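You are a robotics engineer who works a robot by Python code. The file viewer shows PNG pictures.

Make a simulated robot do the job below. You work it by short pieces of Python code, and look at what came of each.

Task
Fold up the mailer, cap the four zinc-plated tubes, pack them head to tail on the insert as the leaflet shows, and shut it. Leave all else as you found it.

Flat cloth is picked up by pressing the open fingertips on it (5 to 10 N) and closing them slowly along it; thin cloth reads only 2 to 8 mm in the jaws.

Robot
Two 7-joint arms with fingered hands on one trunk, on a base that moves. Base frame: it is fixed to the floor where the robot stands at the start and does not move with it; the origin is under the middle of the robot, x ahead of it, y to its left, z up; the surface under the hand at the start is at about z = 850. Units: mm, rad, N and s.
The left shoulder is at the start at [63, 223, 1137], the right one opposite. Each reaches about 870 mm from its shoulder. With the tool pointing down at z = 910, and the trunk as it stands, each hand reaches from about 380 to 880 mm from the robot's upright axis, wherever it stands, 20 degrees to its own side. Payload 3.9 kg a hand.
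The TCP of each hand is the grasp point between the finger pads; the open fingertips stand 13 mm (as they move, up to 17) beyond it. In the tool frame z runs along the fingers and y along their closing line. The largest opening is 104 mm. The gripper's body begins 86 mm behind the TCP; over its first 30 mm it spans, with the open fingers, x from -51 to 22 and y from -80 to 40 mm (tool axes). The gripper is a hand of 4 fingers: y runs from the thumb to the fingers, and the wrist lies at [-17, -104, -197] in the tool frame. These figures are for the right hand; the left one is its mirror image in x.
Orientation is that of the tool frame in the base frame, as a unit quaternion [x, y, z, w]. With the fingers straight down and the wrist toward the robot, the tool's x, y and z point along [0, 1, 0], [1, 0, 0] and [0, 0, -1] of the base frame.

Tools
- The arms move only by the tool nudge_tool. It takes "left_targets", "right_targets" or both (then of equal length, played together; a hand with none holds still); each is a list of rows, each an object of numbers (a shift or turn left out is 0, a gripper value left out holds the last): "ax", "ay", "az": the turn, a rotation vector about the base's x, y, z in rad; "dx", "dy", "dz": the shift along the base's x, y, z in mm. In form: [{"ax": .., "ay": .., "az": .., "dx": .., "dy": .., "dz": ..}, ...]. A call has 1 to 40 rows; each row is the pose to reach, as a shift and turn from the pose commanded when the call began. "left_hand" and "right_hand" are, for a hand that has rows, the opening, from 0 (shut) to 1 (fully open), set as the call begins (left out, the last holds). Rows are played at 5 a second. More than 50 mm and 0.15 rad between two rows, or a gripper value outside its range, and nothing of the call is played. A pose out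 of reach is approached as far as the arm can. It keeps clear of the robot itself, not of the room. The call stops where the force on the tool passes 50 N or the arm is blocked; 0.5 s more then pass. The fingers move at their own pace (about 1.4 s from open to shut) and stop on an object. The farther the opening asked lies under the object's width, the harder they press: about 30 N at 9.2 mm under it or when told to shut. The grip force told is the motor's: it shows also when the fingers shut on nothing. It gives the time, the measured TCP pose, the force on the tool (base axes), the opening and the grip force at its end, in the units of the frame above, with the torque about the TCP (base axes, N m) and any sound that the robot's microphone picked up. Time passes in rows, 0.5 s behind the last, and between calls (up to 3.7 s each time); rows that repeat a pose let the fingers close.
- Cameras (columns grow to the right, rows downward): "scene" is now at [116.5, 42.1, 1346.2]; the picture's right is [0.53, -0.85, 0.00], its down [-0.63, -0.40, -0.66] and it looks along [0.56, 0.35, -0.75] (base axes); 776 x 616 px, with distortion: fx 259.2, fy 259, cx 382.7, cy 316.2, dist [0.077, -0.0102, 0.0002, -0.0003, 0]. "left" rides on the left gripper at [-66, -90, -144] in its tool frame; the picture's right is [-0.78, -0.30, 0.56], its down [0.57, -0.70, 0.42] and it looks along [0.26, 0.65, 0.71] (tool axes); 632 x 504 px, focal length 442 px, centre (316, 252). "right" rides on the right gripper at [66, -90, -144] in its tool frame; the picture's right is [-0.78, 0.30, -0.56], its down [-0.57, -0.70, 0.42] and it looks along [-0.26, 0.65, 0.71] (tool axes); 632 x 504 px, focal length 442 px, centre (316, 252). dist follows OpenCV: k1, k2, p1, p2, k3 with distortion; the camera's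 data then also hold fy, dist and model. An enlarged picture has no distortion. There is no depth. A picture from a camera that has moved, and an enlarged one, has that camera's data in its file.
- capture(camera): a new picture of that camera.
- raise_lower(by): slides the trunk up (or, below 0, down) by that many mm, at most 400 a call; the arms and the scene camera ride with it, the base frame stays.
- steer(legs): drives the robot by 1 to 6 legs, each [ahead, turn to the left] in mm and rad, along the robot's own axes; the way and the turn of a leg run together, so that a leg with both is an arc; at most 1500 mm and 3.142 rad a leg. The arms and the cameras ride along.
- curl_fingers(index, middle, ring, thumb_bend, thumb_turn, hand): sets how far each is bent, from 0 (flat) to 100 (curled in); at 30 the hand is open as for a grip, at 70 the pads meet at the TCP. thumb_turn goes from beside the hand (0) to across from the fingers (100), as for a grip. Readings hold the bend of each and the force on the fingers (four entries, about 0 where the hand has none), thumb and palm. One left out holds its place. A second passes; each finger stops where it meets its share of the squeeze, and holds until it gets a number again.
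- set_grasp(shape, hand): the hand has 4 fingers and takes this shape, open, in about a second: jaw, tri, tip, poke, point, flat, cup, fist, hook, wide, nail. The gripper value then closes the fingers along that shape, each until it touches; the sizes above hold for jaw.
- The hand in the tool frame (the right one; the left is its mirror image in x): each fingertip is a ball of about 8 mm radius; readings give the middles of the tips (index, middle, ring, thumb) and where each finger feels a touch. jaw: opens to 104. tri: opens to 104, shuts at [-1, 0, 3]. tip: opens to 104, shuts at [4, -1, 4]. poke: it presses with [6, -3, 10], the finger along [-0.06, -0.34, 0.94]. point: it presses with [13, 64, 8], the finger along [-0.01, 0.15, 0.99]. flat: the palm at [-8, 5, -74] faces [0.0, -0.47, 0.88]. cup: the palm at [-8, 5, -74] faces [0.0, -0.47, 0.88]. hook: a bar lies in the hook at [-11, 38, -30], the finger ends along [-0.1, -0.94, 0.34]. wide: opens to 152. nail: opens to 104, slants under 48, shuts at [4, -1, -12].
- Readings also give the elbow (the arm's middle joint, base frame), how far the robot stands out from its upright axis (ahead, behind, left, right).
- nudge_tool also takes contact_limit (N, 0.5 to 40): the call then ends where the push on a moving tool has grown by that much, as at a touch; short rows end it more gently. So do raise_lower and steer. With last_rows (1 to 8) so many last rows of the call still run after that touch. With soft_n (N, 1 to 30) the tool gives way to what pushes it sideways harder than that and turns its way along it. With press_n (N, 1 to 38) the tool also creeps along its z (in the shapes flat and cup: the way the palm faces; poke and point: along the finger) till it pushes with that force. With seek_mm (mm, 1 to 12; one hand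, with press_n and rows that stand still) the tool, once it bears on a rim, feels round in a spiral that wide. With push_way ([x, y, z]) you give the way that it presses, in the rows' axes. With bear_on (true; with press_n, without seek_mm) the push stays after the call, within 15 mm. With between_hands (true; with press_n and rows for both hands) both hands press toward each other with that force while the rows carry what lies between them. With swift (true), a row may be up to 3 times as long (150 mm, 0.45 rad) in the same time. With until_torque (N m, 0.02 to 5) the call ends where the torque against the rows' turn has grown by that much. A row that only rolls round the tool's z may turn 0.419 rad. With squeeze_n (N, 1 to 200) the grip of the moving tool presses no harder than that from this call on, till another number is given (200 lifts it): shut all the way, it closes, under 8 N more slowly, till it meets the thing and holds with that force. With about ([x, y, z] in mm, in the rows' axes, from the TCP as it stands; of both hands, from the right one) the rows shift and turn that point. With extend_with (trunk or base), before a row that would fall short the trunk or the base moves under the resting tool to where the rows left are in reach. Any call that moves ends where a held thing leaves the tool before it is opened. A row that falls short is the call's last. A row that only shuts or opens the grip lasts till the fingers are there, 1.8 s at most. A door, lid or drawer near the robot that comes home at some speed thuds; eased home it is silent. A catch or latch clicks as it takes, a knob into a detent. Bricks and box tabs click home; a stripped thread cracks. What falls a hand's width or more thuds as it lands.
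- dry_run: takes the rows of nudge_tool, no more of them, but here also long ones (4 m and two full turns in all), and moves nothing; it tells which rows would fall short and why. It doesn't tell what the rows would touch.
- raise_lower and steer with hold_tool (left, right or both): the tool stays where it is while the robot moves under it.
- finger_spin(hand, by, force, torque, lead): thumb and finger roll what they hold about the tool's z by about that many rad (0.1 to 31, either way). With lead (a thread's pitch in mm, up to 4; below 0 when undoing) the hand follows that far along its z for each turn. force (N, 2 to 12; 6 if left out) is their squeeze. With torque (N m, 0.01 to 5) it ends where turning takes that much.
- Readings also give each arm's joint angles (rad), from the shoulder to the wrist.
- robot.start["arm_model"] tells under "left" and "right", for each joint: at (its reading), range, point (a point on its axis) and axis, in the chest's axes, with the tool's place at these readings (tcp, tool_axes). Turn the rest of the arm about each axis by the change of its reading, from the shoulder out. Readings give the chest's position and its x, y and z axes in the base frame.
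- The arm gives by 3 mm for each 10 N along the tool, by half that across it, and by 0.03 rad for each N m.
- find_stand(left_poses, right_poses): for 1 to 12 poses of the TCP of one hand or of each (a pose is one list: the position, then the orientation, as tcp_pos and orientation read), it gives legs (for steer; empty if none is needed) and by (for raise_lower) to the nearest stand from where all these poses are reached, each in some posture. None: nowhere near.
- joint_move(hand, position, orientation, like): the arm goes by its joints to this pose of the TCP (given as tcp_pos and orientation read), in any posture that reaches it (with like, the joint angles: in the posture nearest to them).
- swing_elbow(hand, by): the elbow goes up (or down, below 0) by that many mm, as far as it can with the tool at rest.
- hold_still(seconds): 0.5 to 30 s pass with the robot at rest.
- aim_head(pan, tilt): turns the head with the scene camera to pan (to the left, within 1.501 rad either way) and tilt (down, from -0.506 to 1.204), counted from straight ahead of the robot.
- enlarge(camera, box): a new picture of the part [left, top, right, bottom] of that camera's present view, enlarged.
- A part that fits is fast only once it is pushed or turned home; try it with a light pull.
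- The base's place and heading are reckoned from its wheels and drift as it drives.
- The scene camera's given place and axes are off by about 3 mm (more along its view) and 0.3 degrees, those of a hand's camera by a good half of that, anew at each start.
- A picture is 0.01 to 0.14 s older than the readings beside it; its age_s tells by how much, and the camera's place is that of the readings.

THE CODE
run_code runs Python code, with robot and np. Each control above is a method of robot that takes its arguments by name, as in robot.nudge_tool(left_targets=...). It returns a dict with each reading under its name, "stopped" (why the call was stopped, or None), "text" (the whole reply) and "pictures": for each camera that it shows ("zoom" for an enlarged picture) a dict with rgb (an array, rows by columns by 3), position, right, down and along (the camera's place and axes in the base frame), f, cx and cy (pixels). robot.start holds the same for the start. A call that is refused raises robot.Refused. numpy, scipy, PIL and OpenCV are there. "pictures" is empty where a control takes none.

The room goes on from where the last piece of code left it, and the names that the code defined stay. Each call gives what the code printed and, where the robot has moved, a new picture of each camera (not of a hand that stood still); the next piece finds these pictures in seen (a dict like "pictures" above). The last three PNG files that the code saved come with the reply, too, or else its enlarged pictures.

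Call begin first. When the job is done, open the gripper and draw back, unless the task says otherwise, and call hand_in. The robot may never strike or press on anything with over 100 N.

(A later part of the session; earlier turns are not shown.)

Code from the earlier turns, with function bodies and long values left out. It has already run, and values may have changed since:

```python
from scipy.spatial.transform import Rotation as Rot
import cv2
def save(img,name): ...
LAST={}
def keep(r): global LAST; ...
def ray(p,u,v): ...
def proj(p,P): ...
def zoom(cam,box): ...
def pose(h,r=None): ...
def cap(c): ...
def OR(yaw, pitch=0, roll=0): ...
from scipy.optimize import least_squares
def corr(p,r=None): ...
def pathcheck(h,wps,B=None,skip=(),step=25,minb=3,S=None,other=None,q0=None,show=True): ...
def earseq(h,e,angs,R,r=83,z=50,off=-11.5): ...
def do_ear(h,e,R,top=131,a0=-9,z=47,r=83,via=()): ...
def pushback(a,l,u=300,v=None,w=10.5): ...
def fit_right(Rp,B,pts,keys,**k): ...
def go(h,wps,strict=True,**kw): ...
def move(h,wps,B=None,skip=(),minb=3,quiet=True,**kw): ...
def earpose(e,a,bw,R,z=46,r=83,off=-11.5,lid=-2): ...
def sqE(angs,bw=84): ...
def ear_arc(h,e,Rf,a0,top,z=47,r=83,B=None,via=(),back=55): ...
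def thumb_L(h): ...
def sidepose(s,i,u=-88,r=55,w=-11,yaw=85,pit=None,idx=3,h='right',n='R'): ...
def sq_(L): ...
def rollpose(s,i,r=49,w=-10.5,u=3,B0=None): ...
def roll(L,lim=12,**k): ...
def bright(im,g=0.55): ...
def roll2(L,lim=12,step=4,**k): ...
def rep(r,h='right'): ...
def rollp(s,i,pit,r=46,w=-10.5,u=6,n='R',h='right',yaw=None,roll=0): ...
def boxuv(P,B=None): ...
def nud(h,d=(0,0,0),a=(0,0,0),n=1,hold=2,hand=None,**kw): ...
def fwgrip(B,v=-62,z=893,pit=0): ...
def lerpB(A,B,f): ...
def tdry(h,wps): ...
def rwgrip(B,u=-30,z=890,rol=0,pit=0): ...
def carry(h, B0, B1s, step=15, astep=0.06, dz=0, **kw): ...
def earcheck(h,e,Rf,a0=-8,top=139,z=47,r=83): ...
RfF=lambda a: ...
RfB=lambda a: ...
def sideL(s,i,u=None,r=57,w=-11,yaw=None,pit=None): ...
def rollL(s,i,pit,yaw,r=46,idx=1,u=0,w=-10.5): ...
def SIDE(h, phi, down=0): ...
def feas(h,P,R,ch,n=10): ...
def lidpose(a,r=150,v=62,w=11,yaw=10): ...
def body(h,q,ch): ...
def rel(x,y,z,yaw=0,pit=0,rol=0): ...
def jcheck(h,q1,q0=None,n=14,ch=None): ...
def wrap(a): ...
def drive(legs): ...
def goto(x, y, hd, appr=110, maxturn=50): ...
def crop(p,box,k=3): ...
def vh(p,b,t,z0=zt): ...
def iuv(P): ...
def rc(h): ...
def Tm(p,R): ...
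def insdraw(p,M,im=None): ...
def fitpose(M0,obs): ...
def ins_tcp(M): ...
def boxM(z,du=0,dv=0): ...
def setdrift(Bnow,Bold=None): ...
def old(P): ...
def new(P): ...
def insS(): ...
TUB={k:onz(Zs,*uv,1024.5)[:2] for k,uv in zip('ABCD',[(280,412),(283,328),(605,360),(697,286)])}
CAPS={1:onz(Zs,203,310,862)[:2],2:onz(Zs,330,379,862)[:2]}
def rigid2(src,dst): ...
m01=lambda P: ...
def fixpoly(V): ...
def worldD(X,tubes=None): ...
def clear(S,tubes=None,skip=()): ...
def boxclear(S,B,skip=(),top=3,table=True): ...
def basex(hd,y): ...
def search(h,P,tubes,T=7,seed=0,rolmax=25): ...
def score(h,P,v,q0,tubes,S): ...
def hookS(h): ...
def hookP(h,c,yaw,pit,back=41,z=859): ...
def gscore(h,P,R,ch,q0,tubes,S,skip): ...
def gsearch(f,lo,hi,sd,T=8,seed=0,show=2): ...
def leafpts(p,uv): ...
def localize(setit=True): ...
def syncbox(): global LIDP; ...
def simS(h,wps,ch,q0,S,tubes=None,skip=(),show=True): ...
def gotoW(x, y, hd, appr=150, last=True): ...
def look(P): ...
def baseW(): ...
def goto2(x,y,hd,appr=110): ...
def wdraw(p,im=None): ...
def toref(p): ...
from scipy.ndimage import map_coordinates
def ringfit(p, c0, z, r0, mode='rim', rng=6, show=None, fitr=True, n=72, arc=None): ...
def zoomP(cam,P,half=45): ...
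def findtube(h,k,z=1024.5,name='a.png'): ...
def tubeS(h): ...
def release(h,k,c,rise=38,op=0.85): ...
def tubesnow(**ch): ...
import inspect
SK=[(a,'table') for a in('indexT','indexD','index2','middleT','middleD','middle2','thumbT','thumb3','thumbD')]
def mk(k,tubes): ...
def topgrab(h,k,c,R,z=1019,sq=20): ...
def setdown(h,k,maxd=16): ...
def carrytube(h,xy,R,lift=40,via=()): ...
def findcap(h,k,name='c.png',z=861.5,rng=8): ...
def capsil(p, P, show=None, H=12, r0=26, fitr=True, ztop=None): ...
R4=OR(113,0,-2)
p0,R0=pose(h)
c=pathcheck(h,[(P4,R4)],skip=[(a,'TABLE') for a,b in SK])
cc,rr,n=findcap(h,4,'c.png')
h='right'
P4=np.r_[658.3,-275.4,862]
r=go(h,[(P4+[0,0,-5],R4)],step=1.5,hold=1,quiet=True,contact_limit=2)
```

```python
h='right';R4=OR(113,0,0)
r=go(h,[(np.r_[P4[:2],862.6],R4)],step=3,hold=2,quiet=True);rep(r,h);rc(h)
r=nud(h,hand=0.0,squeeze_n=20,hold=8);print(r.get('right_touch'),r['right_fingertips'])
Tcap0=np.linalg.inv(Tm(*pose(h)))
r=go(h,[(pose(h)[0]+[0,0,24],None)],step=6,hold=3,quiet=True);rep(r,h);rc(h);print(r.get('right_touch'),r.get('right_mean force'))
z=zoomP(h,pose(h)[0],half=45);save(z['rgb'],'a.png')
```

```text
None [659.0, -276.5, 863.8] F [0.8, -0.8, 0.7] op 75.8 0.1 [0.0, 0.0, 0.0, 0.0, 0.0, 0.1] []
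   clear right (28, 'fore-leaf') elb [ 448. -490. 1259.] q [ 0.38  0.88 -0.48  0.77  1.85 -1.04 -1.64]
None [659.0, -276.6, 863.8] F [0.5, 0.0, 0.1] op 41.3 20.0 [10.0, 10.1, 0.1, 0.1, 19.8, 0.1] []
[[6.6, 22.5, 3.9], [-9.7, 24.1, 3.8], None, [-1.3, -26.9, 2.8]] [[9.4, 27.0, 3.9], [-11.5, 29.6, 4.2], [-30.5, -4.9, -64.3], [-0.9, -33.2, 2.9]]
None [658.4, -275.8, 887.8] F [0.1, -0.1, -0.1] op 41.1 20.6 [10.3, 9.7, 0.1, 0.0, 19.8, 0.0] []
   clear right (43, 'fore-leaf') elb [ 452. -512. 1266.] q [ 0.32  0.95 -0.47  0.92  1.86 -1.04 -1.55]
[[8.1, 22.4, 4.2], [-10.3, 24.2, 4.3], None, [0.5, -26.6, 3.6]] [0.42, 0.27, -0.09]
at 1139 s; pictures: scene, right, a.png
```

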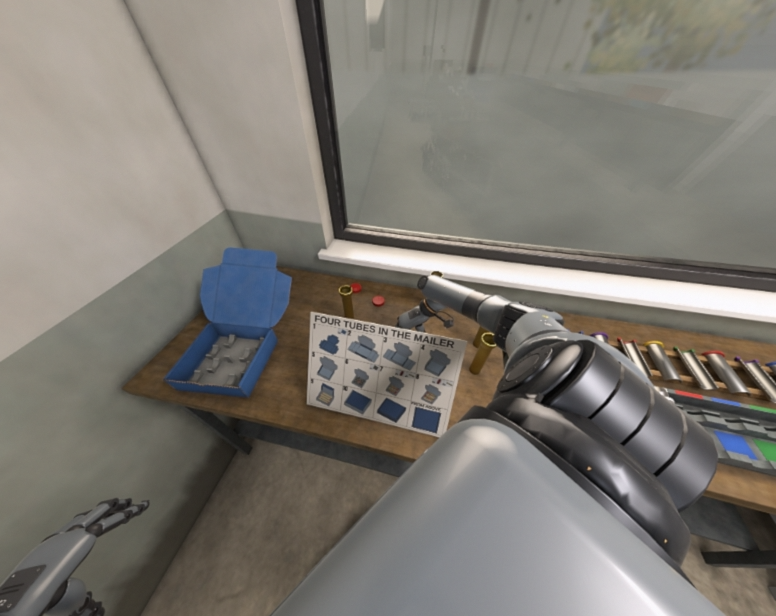

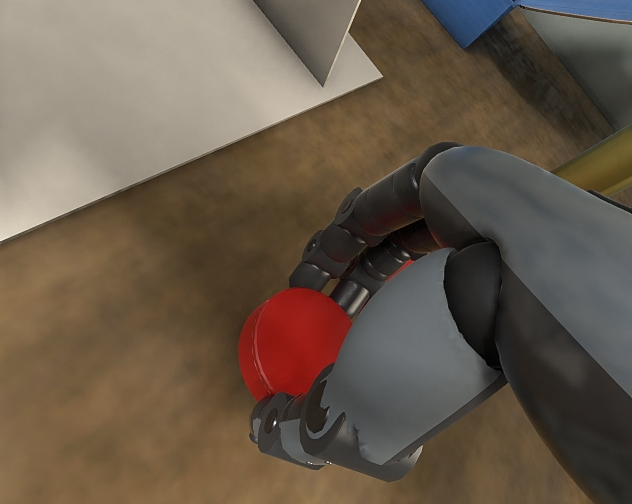

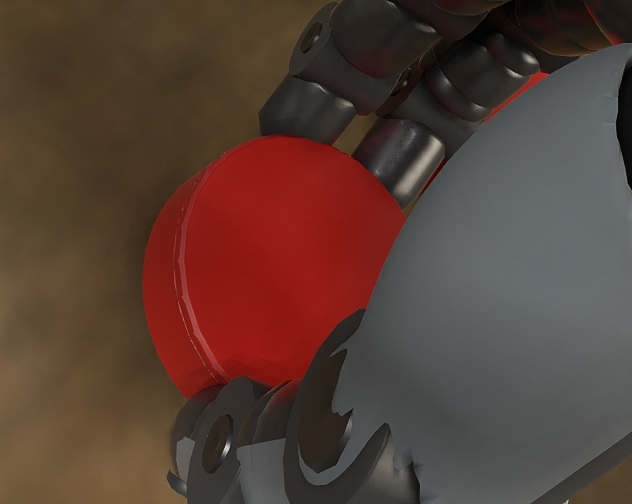

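```python
h='right'
def capinhand(h,ztop,name='b.png',H=12.5):
    p0,R0=pose(h);p=zoomP(h,p0,half=42);im=p['rgb'].astype(float);red=(im[...,0]-im[...,1:].max(-1))/(im[...,0]+25);m=(red>.45).astype(np.uint8)
    n,lab,stt,cen=cv2.connectedComponentsWithStats(m);k=1+np.argmax(stt[1:,4])
    cs,_=cv2.findContours((lab==k).astype(np.uint8),cv2.RETR_EXTERNAL,cv2.CHAIN_APPROX_NONE);E=max(cs,key=len)[:,0].astype(float)[::2]
    o=R0.inv().apply(p['position']-p0);D=R0.inv().apply(np.array([ray(p,u,v) for u,v in E]))
    Q1=(o+D*((ztop-o[2])/D[:,2])[:,None])[:,:2];Q0=(o+D*((ztop+H-o[2])/D[:,2])[:,None])[:,:2]
    def res(x,r=26.2):
        d=Q0-Q1;t=np.clip(((x[:2]-Q1)*d).sum(1)/(d*d).sum(1),0,1);return np.linalg.norm(Q1+d*t[:,None]-x[:2],axis=1)-r
    best=max(((np.abs(res(np.array([a,b])))<.35).sum(),a,b) for a in np.arange(-5,5,.25) for b in np.arange(-6,6,.25))
    s=least_squares(res,best[1:],loss='cauchy',f_scale=.15);c=s.x
    show=p['rgb'].copy()
    for a in np.linspace(0,2*np.pi,48,endpoint=False):
        for zz in(ztop,ztop+H):cv2.circle(show,tuple(int(round(x)) for x in proj(p,p0+R0.apply(np.r_[c+26.2*np.array([np.cos(a),np.sin(a)]),zz]))),1,(0,255,255),-1)
    save(show,name);t=LAST.get(h+'_touch');msg=''
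    if t and all(t[i] for i in(0,1,3)):
        X=np.array([t[i][:2] for i in(0,1,3)]);s2=least_squares(lambda x:np.linalg.norm(X-x[:2],axis=1)-x[2],[0,0,26]);msg=s2.x.round(1)
    print('cap in hand',c.round(2),'inl',(np.abs(s.fun)<.4).sum(),len(E),'touch circle',msg);return c
print(np.shape(ray(cap(h),100,100)))
ch4=capinhand(h,1.8)
r=go(h,[(pose(h)[0]+[0,0,90],None)],step=15,quiet=True);rc(h)
r=go(h,[(np.r_[pose(h)[0][:2],1075],None)],step=20,quiet=True,hold=3);rep(r,h);rc(h)
ch4=capinhand(h,1.8,'c.png')
```

```text
(2, 3)
Traceback (most recent call last):
  File "code232", line 20, in <module>
    ch4=capinhand(h,1.8)
  File "code232", line 6, in capinhand
    o=R0.inv().apply(p['position']-p0);D=R0.inv().apply(np.array([ray(p,u,v) for u,v in E]))
                                         ~~~~~~~~~~~~~~^^^^^^^^^^^^^^^^^^^^^^^^^^^^^^^^^^^^^
ValueError: Expected input of shape (3,) or (P, 3), got (407, 2, 3).
at 1139 s; pictures: 1075_zoom.png
```

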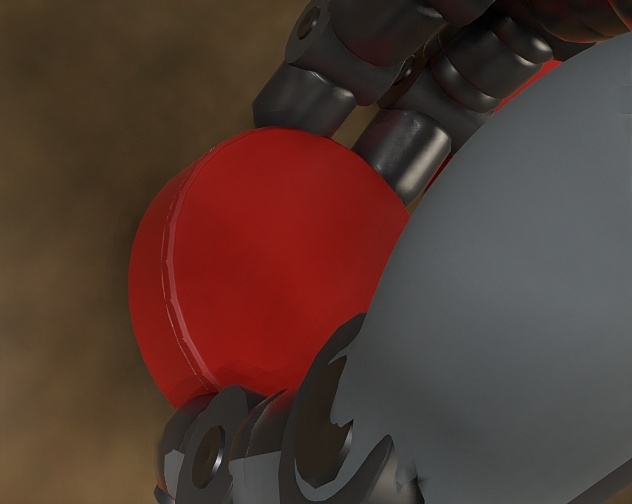

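```python
h='right'
def capinhand(h,ztop,name='b.png',H=12.5):
    p0,R0=pose(h);p=zoomP(h,p0,half=42);im=p['rgb'].astype(float);red=(im[...,0]-im[...,1:].max(-1))/(im[...,0]+25);m=(red>.45).astype(np.uint8)
    n,lab,stt,cen=cv2.connectedComponentsWithStats(m);k=1+np.argmax(stt[1:,4])
    cs,_=cv2.findContours((lab==k).astype(np.uint8),cv2.RETR_EXTERNAL,cv2.CHAIN_APPROX_NONE);E=max(cs,key=len)[:,0].astype(float)[::2]
    o=R0.inv().apply(p['position']-p0);D=R0.inv().apply(np.array([ray(p,u,v)[1] for u,v in E]))
    Q1=(o+D*((ztop-o[2])/D[:,2])[:,None])[:,:2];Q0=(o+D*((ztop+H-o[2])/D[:,2])[:,None])[:,:2]
    def res(x,r=26.2):
        d=Q0-Q1;t=np.clip(((x[:2]-Q1)*d).sum(1)/(d*d).sum(1),0,1);return np.linalg.norm(Q1+d*t[:,None]-x[:2],axis=1)-r
    best=max(((np.abs(res(np.array([a,b])))<.35).sum(),a,b) for a in np.arange(-5,5,.25) for b in np.arange(-6,6,.25))
    s=least_squares(res,best[1:],loss='cauchy',f_scale=.15);c=s.x
    show=p['rgb'].copy()
    for a in np.linspace(0,2*np.pi,48,endpoint=False):
        for zz in(ztop,ztop+H):cv2.circle(show,tuple(int(round(x)) for x in proj(p,p0+R0.apply(np.r_[c+26.2*np.array([np.cos(a),np.sin(a)]),zz]))),1,(0,255,255),-1)
    save(show,name);t=LAST.get(h+'_touch');msg=''
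    if t and all(t[i] for i in(0,1,3)):
        X=np.array([t[i][:2] for i in(0,1,3)]);s2=least_squares(lambda x:np.linalg.norm(X-x[:2],axis=1)-x[2],[0,0,26]);msg=s2.x.round(1)
    print('cap in hand',c.round(2),'inl',(np.abs(s.fun)<.4).sum(),len(E),'touch circle',msg);return c
ch4=capinhand(h,1.8)
r=go(h,[(pose(h)[0]+[0,0,90],None)],step=15,quiet=True);rc(h)
r=go(h,[(np.r_[pose(h)[0][:2],1075],None)],step=20,quiet=True,hold=3);rep(r,h);rc(h)
ch4=capinhand(h,1.8,'c.png')
```

```text
cap in hand [-1.01 -3.18] inl 242 409 touch circle [-3.5 -0.9 26. ]
   clear right (87, 'cam-leaf') elb [ 464. -571. 1319.] q [ 0.19  1.2  -0.41  1.3   1.92 -1.03 -1.32]
None [658.1, -276.7, 1075.9] F [-0.2, -0.5, 0.7] op 41.1 19.9 [10.1, 9.9, 0.0, 0.0, 19.7, 0.0] []
   clear right (129, 'cam-leaf') elb [ 475. -600. 1378.] q [ 0.12  1.43 -0.3   1.51  2.04 -1.07 -1.18]
cap in hand [-1.33 -1.49] inl 154 440 touch circle [-2.6 -0.6 25.5]
at 1142 s; pictures: scene, right, b.png, c.png
```

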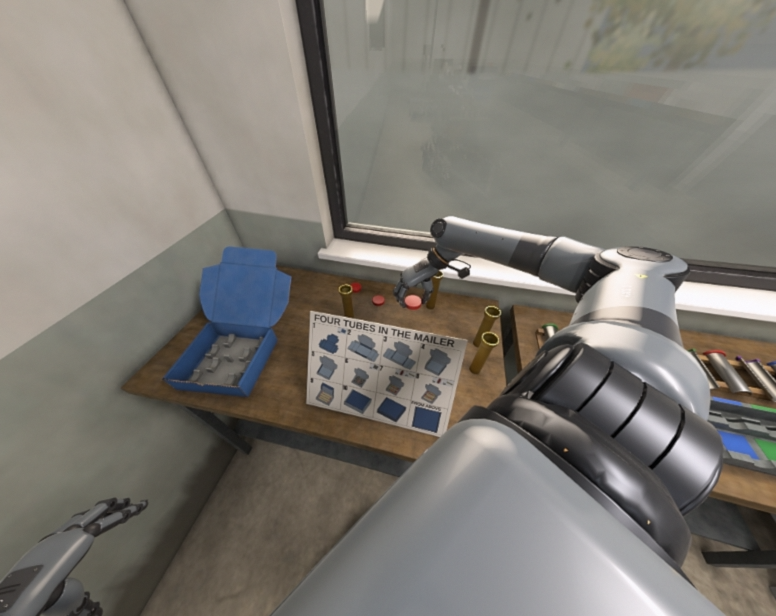

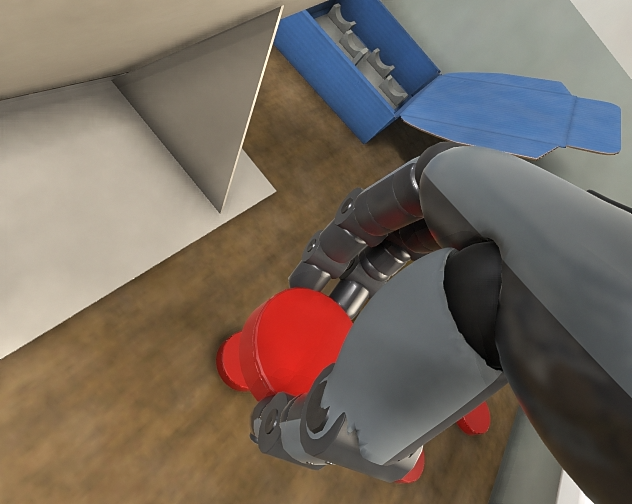

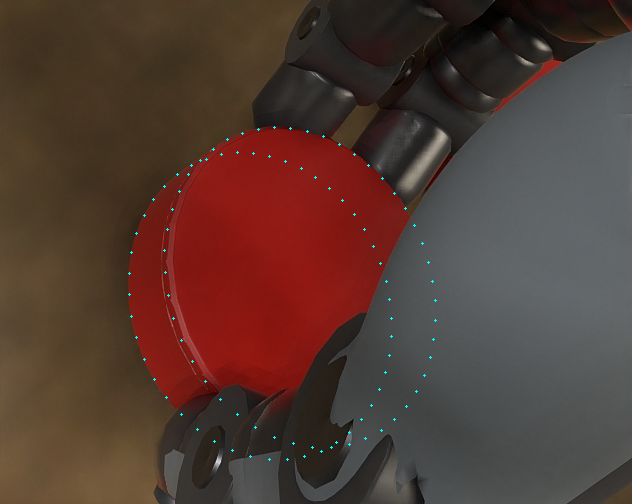

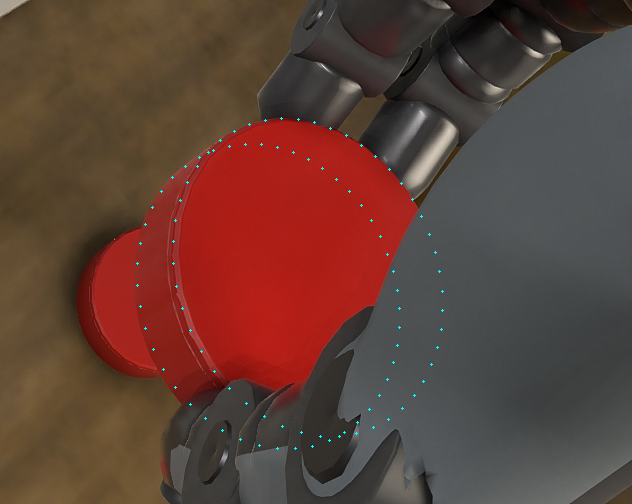

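```python
h='right'
def camT(p):
    T=np.eye(4);T[:3,:3]=np.c_[p['right'],p['down'],p['along']];T[:3,3]=p['position'];return T
MOUNT={}
for hh in('right','left'):
    Ms=[]
    for i in range(3):
        r=robot.capture(camera=hh);p=r['pictures'][hh]
        Ms.append(np.linalg.inv(Tm(np.array(r[hh+'_tcp_pos']),Rot.from_quat(r[hh+'_orientation'])))@camT(p));print(r[hh+'_tcp_pos'],r[hh+'_orientation'],Ms[-1][:3,3].round(2),Ms[-1][:3,2].round(4))
    MOUNT[hh]=Ms[-1]
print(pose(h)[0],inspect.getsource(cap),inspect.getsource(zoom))
```

```text
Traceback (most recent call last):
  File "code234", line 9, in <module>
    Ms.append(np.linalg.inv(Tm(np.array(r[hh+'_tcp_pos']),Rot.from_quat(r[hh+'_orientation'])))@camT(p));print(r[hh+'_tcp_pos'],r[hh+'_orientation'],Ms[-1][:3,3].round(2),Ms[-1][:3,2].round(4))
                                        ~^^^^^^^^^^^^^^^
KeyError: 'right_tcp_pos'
at 1142 s; pictures: none, as the robot has not moved
```

```python
for hh in('right','left'):
    Ms=[]
    for i in range(2):
        r=keep(robot.hold_still(seconds=0.6));p=robot.capture(camera=hh)['pictures'][hh]
        Ms.append(np.linalg.inv(Tm(np.array(r[hh+'_tcp_pos']),Rot.from_quat(r[hh+'_orientation'])))@camT(p));print(r[hh+'_tcp_pos'],r[hh+'_orientation'],Ms[-1][:3,3].round(2),Ms[-1][:3,2].round(4),p['position'])
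    MOUNT[hh]=Ms[-1]
for hh in('right','left'):
    r=robot.start;p=r['pictures'][hh];M=np.linalg.inv(Tm(np.array(r[hh+'_tcp_pos']),Rot.from_quat(r[hh+'_orientation'])))@camT(p);print(M.round(3))
print(MOUNT['right'].round(3))
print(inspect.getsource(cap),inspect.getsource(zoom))
```

```text
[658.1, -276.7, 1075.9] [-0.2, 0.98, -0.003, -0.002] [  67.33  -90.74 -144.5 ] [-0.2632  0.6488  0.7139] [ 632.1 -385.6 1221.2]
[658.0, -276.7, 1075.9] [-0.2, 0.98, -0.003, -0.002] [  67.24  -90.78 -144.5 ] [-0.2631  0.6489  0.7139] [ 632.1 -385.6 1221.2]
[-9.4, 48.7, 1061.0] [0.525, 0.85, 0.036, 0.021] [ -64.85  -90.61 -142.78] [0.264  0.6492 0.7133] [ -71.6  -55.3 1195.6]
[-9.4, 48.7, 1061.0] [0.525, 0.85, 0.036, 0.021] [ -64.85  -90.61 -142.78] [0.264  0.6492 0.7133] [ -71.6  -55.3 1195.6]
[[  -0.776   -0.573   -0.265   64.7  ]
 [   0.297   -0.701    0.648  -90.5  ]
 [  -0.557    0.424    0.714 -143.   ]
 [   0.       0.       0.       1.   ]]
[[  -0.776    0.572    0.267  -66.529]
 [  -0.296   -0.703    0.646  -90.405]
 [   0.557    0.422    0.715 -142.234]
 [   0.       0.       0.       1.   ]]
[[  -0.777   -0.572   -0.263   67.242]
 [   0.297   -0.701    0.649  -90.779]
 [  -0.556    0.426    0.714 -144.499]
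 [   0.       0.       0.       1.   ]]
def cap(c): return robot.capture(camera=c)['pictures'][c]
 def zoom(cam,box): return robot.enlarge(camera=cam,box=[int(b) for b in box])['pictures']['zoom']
at 1145 s; pictures: scene
```

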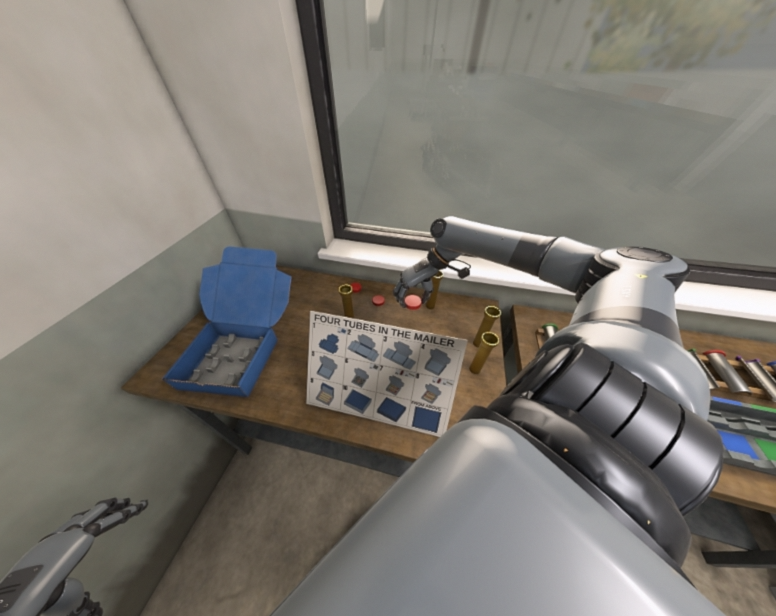

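```python
for hh,m in(('right',1),('left',-1)):
    al=np.array([-.2641*m,.6483,.7141]);ri=np.array([-.7764,.2968*m,-.5563*m]);al/=np.linalg.norm(al);ri-=al*(ri@al);ri/=np.linalg.norm(ri)
    M=np.eye(4);M[:3,:3]=np.c_[ri,np.cross(al,ri),al];M[:3,3]=[66*m,-90.3,-143.6];MOUNT[hh]=M
def cpose(h,p=None):
    p=p or cap(h);T=camT(p)@np.linalg.inv(MOUNT[h]);return T[:3,3],Rot.from_matrix(T[:3,:3])
def capinhand(h,ztop,name='b.png',H=12.5):
    p=zoomP(h,cpose(h)[0],half=42);p0,R0=cpose(h,p);im=p['rgb'].astype(float);red=(im[...,0]-im[...,1:].max(-1))/(im[...,0]+25);m=(red>.45).astype(np.uint8)
    n,lab,stt,cen=cv2.connectedComponentsWithStats(m);k=1+np.argmax(stt[1:,4])
    cs,_=cv2.findContours((lab==k).astype(np.uint8),cv2.RETR_EXTERNAL,cv2.CHAIN_APPROX_NONE);E=max(cs,key=len)[:,0].astype(float)[::2]
    o=R0.inv().apply(p['position']-p0);D=R0.inv().apply(np.array([ray(p,u,v)[1] for u,v in E]))
    Q1=(o+D*((ztop-o[2])/D[:,2])[:,None])[:,:2];Q0=(o+D*((ztop+H-o[2])/D[:,2])[:,None])[:,:2]
    def res(x,r=26.2):
        d=Q0-Q1;t=np.clip(((x[:2]-Q1)*d).sum(1)/(d*d).sum(1),0,1);return np.linalg.norm(Q1+d*t[:,None]-x[:2],axis=1)-r
    best=max(((np.abs(res(np.array([a,b])))<.35).sum(),a,b) for a in np.arange(-5,5,.25) for b in np.arange(-6,6,.25))
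    s=least_squares(res,best[1:],loss='cauchy',f_scale=.15);c=s.x
    show=p['rgb'].copy()
    for a in np.linspace(0,2*np.pi,48,endpoint=False):
        for zz in(ztop,ztop+H):cv2.circle(show,tuple(int(round(x)) for x in proj(p,p0+R0.apply(np.r_[c+26.2*np.array([np.cos(a),np.sin(a)]),zz]))),1,(0,255,255),-1)
    save(show,name);print('cap in hand',c.round(2),'inl',(np.abs(s.fun)<.4).sum(),len(E));return c
h='right';Rc=OR(90)
Pc=new([*TUB['C'],1062]);off=Rc.apply([-32,30,0])*[1,1,0]
print(cpose(h)[0],pose(h)[0])
move(h,[(Pc+off+[0,0,10],Rc)],step=25);rc(h)
r=go(h,[(Pc+off+[0,0,-8],Rc)],step=10,hold=4,quiet=True);rep(r,h);print(cpose(h)[0],(cpose(h)[1]*Rc.inv()).as_rotvec())
ch4=capinhand(h,1.8,'b.png');c=findtube(h,'C')
```

```text
[ 656.75619303 -277.58458612 1076.81570978] [ 658.  -276.7 1075.9]
right box (35, 'thumbT-tubeC') other (611, 'upper/fore') room (105, 'palm-tubeC') marg (0.58, 5) e0
   clear right (103, 'palm-tubeC') elb [ 454. -631. 1384.] q [-0.12  1.43 -0.07  0.94  2.24 -1.19 -1.46]
None [768.9, -496.3, 1053.9] F [0.8, 1.2, -0.4] op 40.1 20.0 [7.8, 12.3, 0.1, 0.0, 19.1, 0.0] []
[ 768.71837469 -494.30603987 1053.25648341] [-0.00772647  0.00376006  0.00156611]
cap in hand [-7.1  -2.01] inl 192 384
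tube C [ 739.4 -524.4] r 23.65 inl 40 moved [2.  1.6]
Traceback (most recent call last):
  File "code236", line 25, in <module>
    ch4=capinhand(h,1.8,'b.png');c=findtube(h,'C')
                                   ~~~~~~~~^^^^^^^
  File "code209", line 5, in findtube
    if n<25 or abs(r-22.85)>.8:raise Exception('ring')
                               ^^^^^^^^^^^^^^^^^^^^^^^
Exception: ring
at 1148 s; pictures: scene, right, b.png, a.png
```

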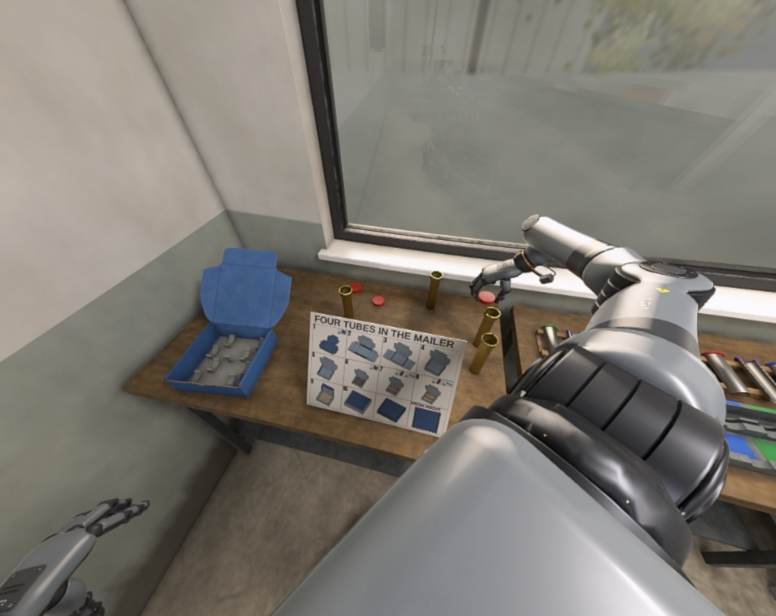

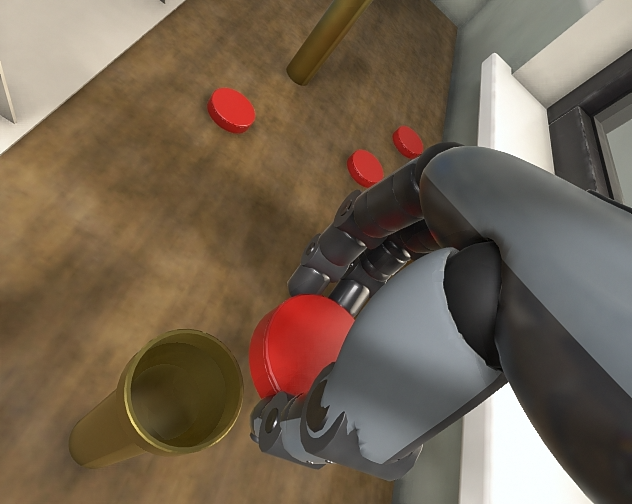

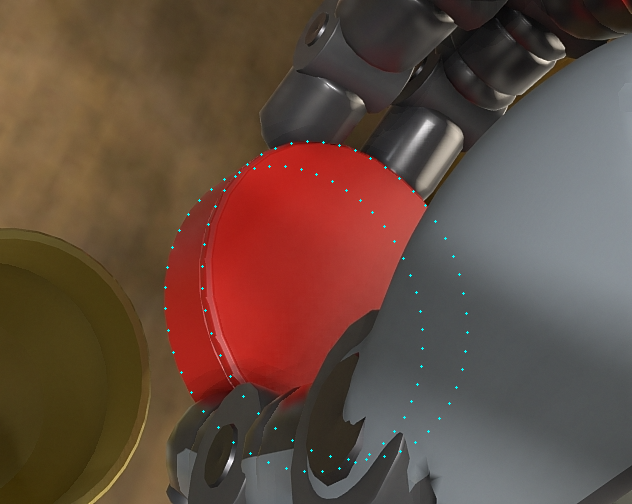

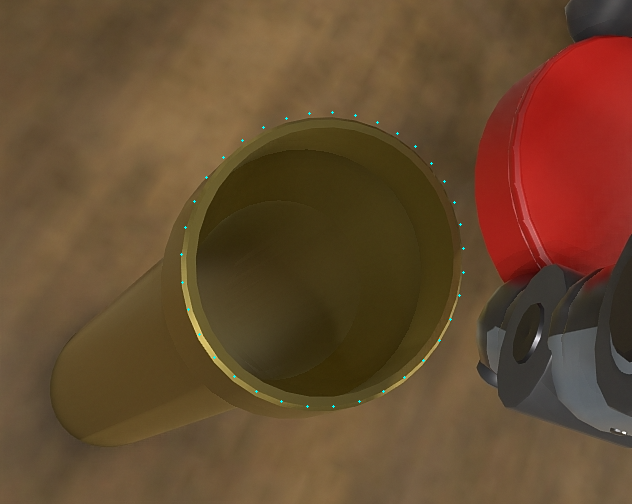

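```python
h='right'
def rimfit(p,c0,z=1024.5,r0=22.1,rng=3,show=None,fitr=True,n=90,mask=True):
    # inner edge of the rim: colour/brightness step; red and grey (hand) pixels left out
    im=cv2.GaussianBlur(p['rgb'].astype(float),(0,0),1.0);L=np.log(im[...,:2].mean(-1)+6)
    gold=((im[...,1]-im[...,2])/(im[...,1]+12)>.3)&((im[...,0]-im[...,1])/(im[...,0]+12)<.33)
    c=np.array(c0[:2],float);r=r0;a=np.linspace(0,2*np.pi,n,endpoint=False);dirs=np.c_[np.cos(a),np.sin(a)]
    for w in(rng,1.5,.9):
        t=np.arange(-w,w+.01,.1);XY=c+dirs[:,None]*(r+t)[None,:,None];uv=proj(p,np.concatenate([XY,np.full(XY.shape[:2]+(1,),z)],-1))
        V=map_coordinates(L,[uv[...,1],uv[...,0]],order=1);G=map_coordinates(gold.astype(float),[uv[...,1],uv[...,0]],order=1)
        g=np.gradient(V,axis=1)*(G>.9);k=g.argmax(1);Q=XY[np.arange(n),k];ok=(k>0)&(k<len(t)-1)&(g.max(1)>.012)
        s=least_squares(lambda x:np.linalg.norm(Q[ok]-x[:2],axis=1)-(x[2] if fitr else r0),[*c,r],loss='cauchy',f_scale=.2);c=s.x[:2];r=s.x[2] if fitr else r0
    inl=(np.abs(s.fun)<.3).sum()
    if show is not None:
        for P in np.c_[c+dirs*r,np.full(n,z)][::2]:cv2.circle(show,tuple(int(round(x)) for x in proj(p,P)),1,(0,255,255),-1)
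    return c,r,inl
r=keep(robot.hold_still(seconds=2));rep(r,h);print(r['right_touch'],r['right_fingertips'])
ch4=capinhand(h,1.8,'b.png')
P=new([*TUB['C'],1024.5]);p=zoomP(h,P,half=38);im=p['rgb'].copy();c,rr,n=rimfit(p,P,show=im);print(c,rr,n,P);save(im,'a.png')
```

```text
None [768.9, -496.2, 1054.0] F [-0.9, 0.6, -0.4] op 40.1 19.9 [7.7, 12.4, 0.1, 0.1, 19.2, 0.0] []
[[7.4, 19.7, 3.6], [-9.7, 23.9, 4.6], None, [-1.3, -27.3, 3.2]] [[9.0, 25.5, 4.0], [-11.4, 29.6, 4.2], [-30.7, -4.2, -64.6], [-0.2, -31.8, 2.3]]
cap in hand [-7.1  -2.03] inl 186 385
[ 739.59057406 -524.91551359] 21.556085308276277 90 [ 737.38246633 -526.04647049 1024.5       ]
at 1150 s; pictures: scene, b.png, a.png
```

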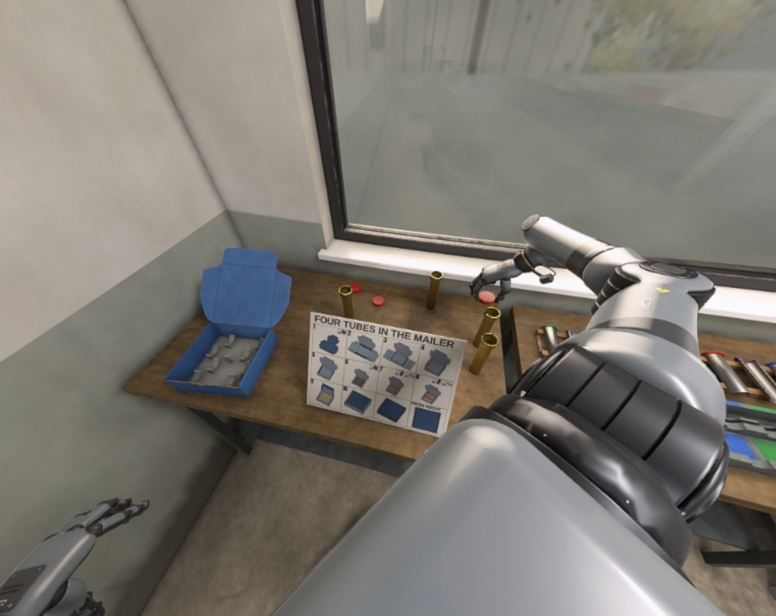

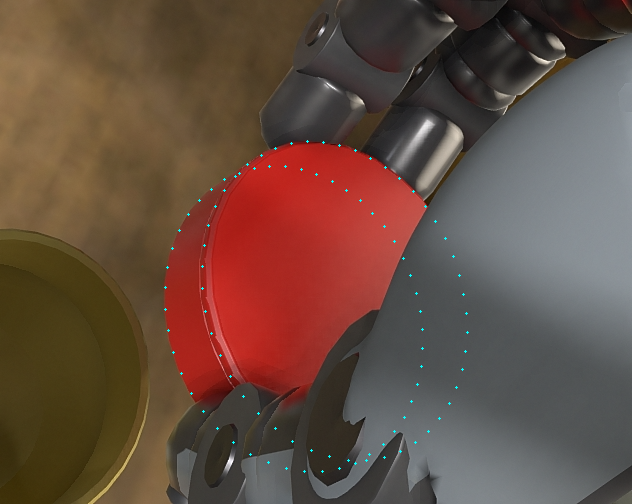

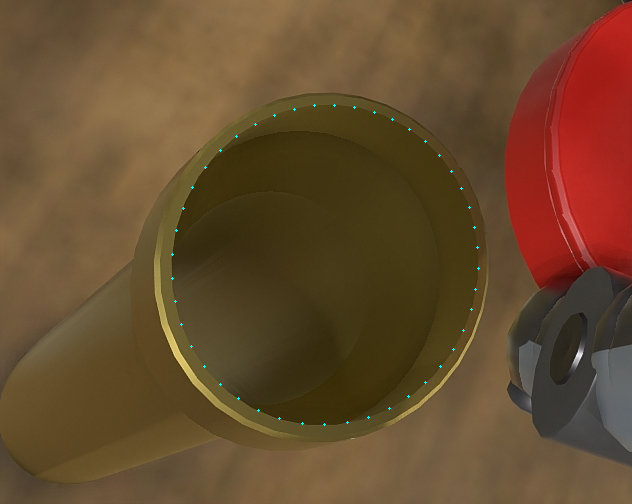

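```python
h='right'
def capoffset(h,c,ztop,show=True,r0=21.56):
    ch=capinhand(h,ztop,'b.png');p=zoomP(h,np.r_[c,1028],half=40);p0,R0=cpose(h,p);im=p['rgb'].copy()
    cc,rr,n=rimfit(p,c,show=im,r0=r0,fitr=False);save(im,'a.png')
    Pb=p0+R0.apply(np.r_[ch,ztop+12.5]);print('rim',cc.round(2),'n',n,'cap bottom',Pb.round(2),'offset',(cc-Pb[:2]).round(2),'tilt',np.degrees(R0.apply([0,0,1])[:2]).round(2));return cc,cc-Pb[:2],Pb[2]-1024.5,n
p0,R0=cpose(h);Pb=p0+R0.apply(np.r_[ch4,14.3]);d=np.r_[c,1024.5+12]-Pb;print(d)
a=(Rc*R0.inv()).as_rotvec()*[1,1,0]
r=nud(h,d,a*.7,n=5,hold=4,contact_limit=2)
c,d,gap,n=capoffset(h,c,1.8)
```

```text
[-36.1057397  -28.60269106  -2.68250306]
None [733.4, -523.7, 1050.7] F [-0.1, -0.8, -0.5] op 40.1 19.8 [7.6, 12.3, 0.0, 0.0, 19.2, 0.0] []
cap in hand [-7.34 -1.96] inl 177 385
rim [ 739.01 -526.93] n 19 cap bottom [ 739.28 -526.16 1037.31] offset [-0.27 -0.77] tilt [ 0.07 -0.05]
at 1153 s; pictures: scene, right, b.png, a.png
```

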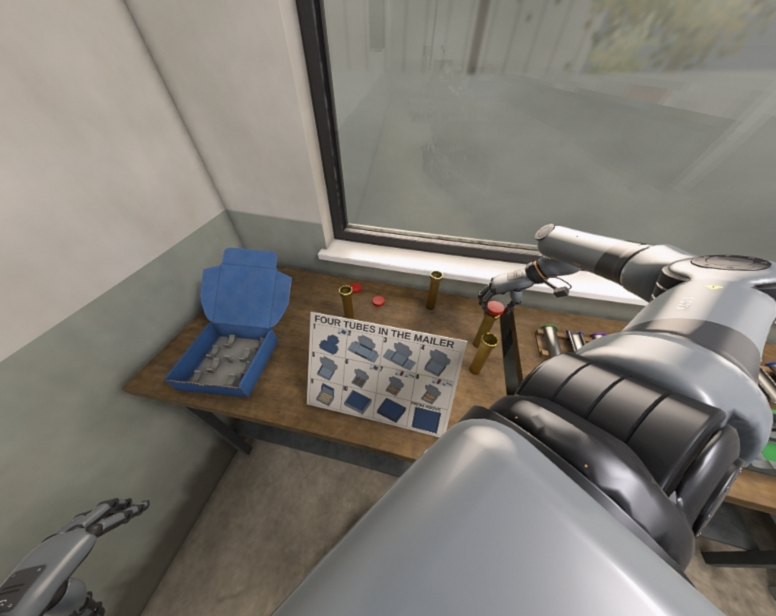

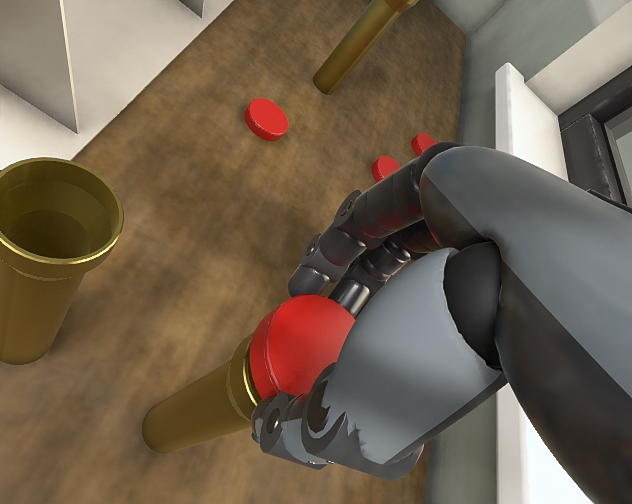

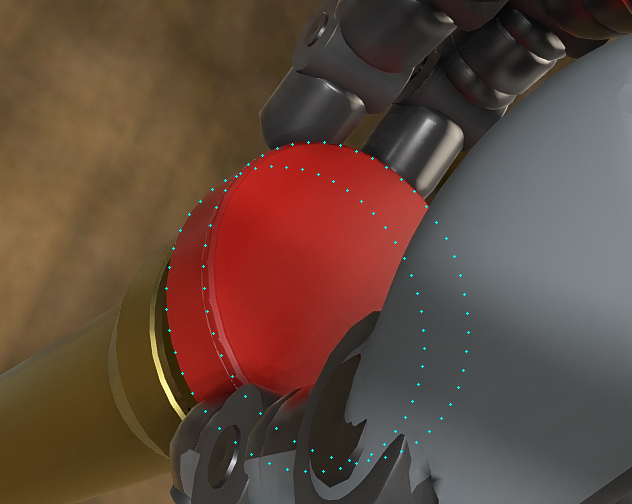

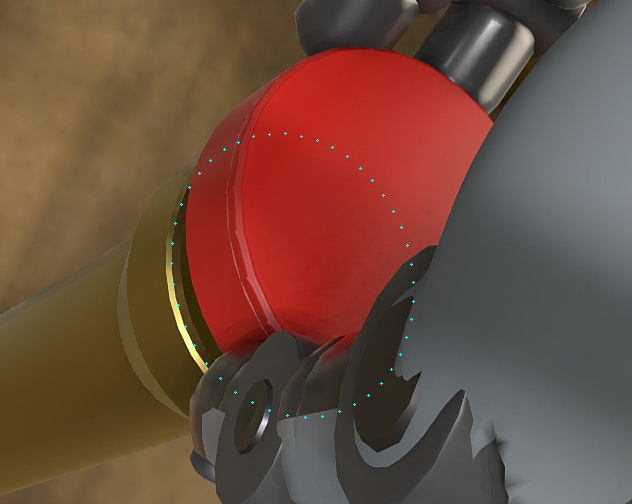

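```python
h='right'
r=nud(h,(d[0]*.6,d[1]*.6,-8),n=3,hold=2,contact_limit=2)
z0=cpose(h)[0][2];print(cpose(h)[0])
r=nud(h,(0,0,-18),n=18,hold=1,contact_limit=2);print(cpose(h)[0],r[h+'_torque'])
r=keep(robot.hold_still(seconds=0.6));print(r[h+'_mean force'],r[h+'_torque'],r[h+'_tcp_pos'])
capinhand(h,1.8,'b.png');z=zoomP('scene',np.r_[c,1025],half=70);save(z['rgb'],'a.png')
```

```text
None [731.2, -524.3, 1042.3] F [0.0, 0.0, 0.6] op 39.7 13.8 [4.9, 9.6, 0.0, 0.0, 13.8, 0.0] []
[ 731.6322552  -523.78308575 1043.0623665 ]
stopped in row 10 (right hand): the force on the tool changed by as much as was asked; the commanded pose now lies on the row's line, as far along as the tool got [732.2, -522.9, 1035.9] F [0.1, 0.1, 1.3] op 40.5 19.4 [7.8, 12.4, 0.0, 0.0, 18.8, 0.0] []
[ 732.30757029 -523.67692939 1036.25534563] [0.04, -0.05, -0.03]
[0.23, 0.58, 0.8] [0.0, -0.01, -0.04] [731.6, -524.3, 1035.0]
cap in hand [-7.25 -1.8 ] inl 157 384
at 1158 s; pictures: scene, right, b.png, a.png
```

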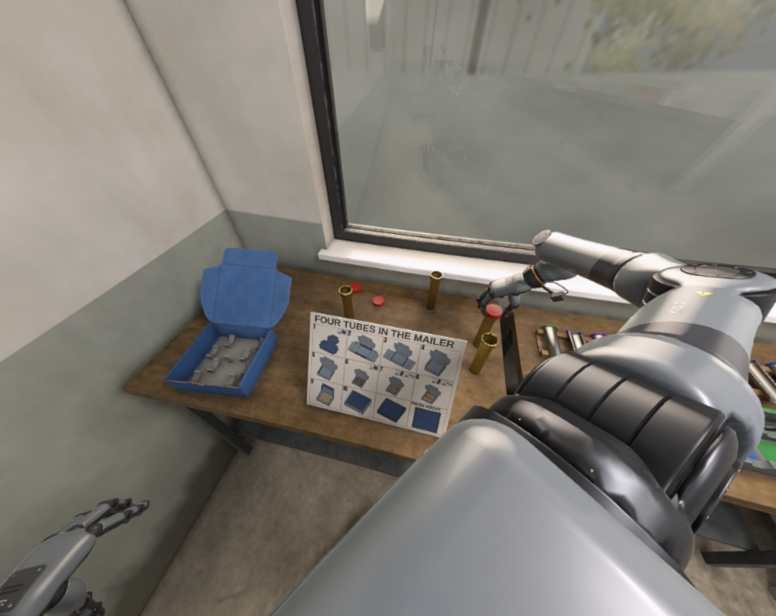

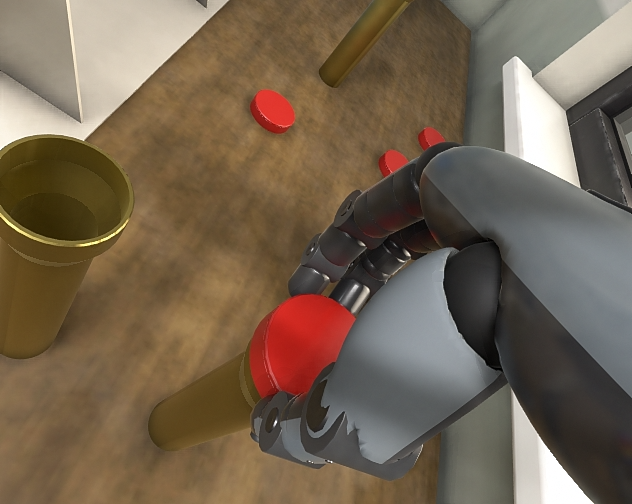

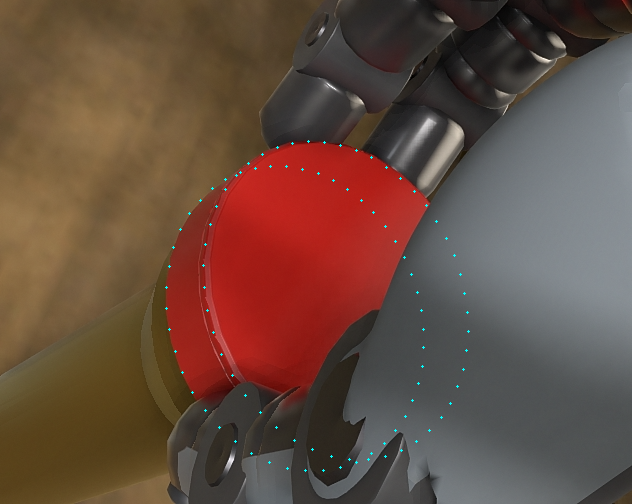

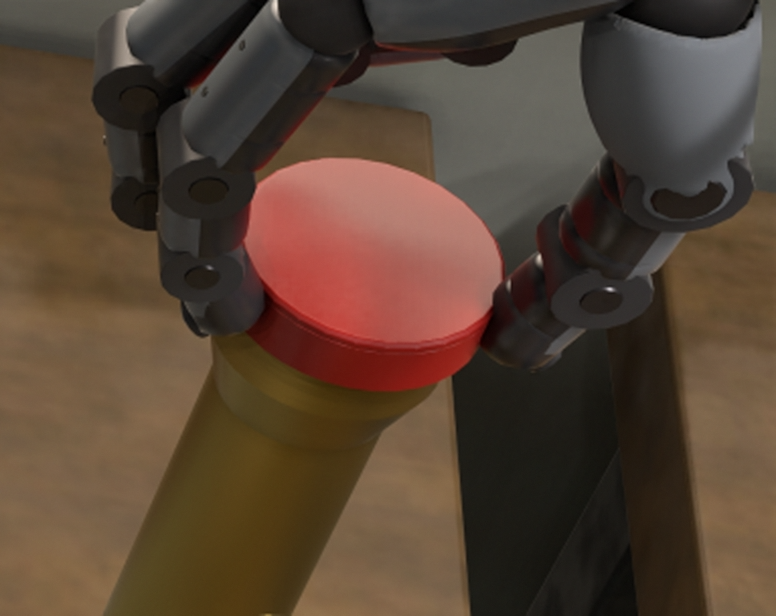

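```python
h='right'
for i in range(8):
    r=nud(h,(0,0,-1.2),n=2,hold=3);F=r[h+'_mean force'];print('   ',F,'camz %.1f'%cpose(h)[0][2],r[h+'_torque'],[t and t[2] for t in r[h+'_touch']])
    if F[2]>13 or abs(F[0])>3 or abs(F[1])>3:break
capinhand(h,1.8,'b.png');z=zoomP('scene',np.r_[c,1025],half=70);save(z['rgb'],'a.png')
```

```text
None [731.0, -522.9, 1036.2] F [-0.7, 0.7, 2.1] op 40.5 19.8 [7.9, 12.6, 0.0, 0.0, 18.8, 0.0] []
    [0.19, 0.52, 1.72] camz 1035.9 [0.03, -0.04, 0.0] [3.5, 3.3, None, 2.5]
None [731.5, -524.1, 1034.5] F [0.4, 1.3, 3.3] op 40.5 19.9 [7.7, 12.8, 0.0, 0.0, 18.8, 0.0] []
    [0.12, 0.86, 2.62] camz 1034.2 [0.06, -0.07, 0.02] [4.0, 4.8, None, 3.2]
None [730.6, -523.8, 1034.4] F [0.6, 0.6, 4.0] op 40.5 19.7 [7.6, 13.3, 0.0, 0.1, 18.9, 0.0] []
    [0.33, 1.02, 3.85] camz 1033.4 [0.1, -0.07, 0.05] [4.4, 3.3, None, 3.3]
None [730.9, -523.7, 1034.2] F [0.2, 1.1, 3.7] op 40.5 19.7 [7.7, 13.4, 0.0, 0.1, 18.9, 0.0] []
    [0.42, 0.9, 3.94] camz 1033.2 [0.07, -0.09, 0.05] [2.2, 3.0, None, 2.5]
None [731.6, -522.6, 1030.2] F [1.4, -0.1, -0.1] op 40.4 20.5 [7.7, 12.0, 0.0, 0.1, 18.6, 0.0] []
    [0.18, 0.04, -0.25] camz 1029.4 [0.0, -0.01, -0.02] [4.3, 4.0, None, 2.9]
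None [732.6, -524.3, 1028.0] F [0.1, -0.2, 0.8] op 40.2 20.1 [7.0, 13.1, 0.1, 0.0, 19.2, 0.0] []
    [0.24, 0.35, -0.09] camz 1029.3 [0.0, 0.01, -0.03] [4.3, 4.1, None, 3.6]
None [733.2, -523.2, 1027.7] F [-0.5, -0.1, 0.5] op 40.3 18.0 [4.8, 9.4, 0.0, 0.0, 13.3, 0.1] []
    [0.37, 0.16, 0.14] camz 1027.5 [0.01, -0.02, 0.02] [3.7, 3.5, None, 2.6]
None [732.4, -522.6, 1026.5] F [0.4, 0.5, 0.1] op 40.1 19.8 [7.3, 12.7, 0.1, 0.1, 18.9, 0.0] []
    [0.15, 0.45, -0.02] camz 1026.6 [0.02, 0.0, 0.01] [3.6, 4.3, None, 3.5]
cap in hand [-7.55 -1.69] inl 178 386
at 1167 s; pictures: scene, right, b.png, a.png
```

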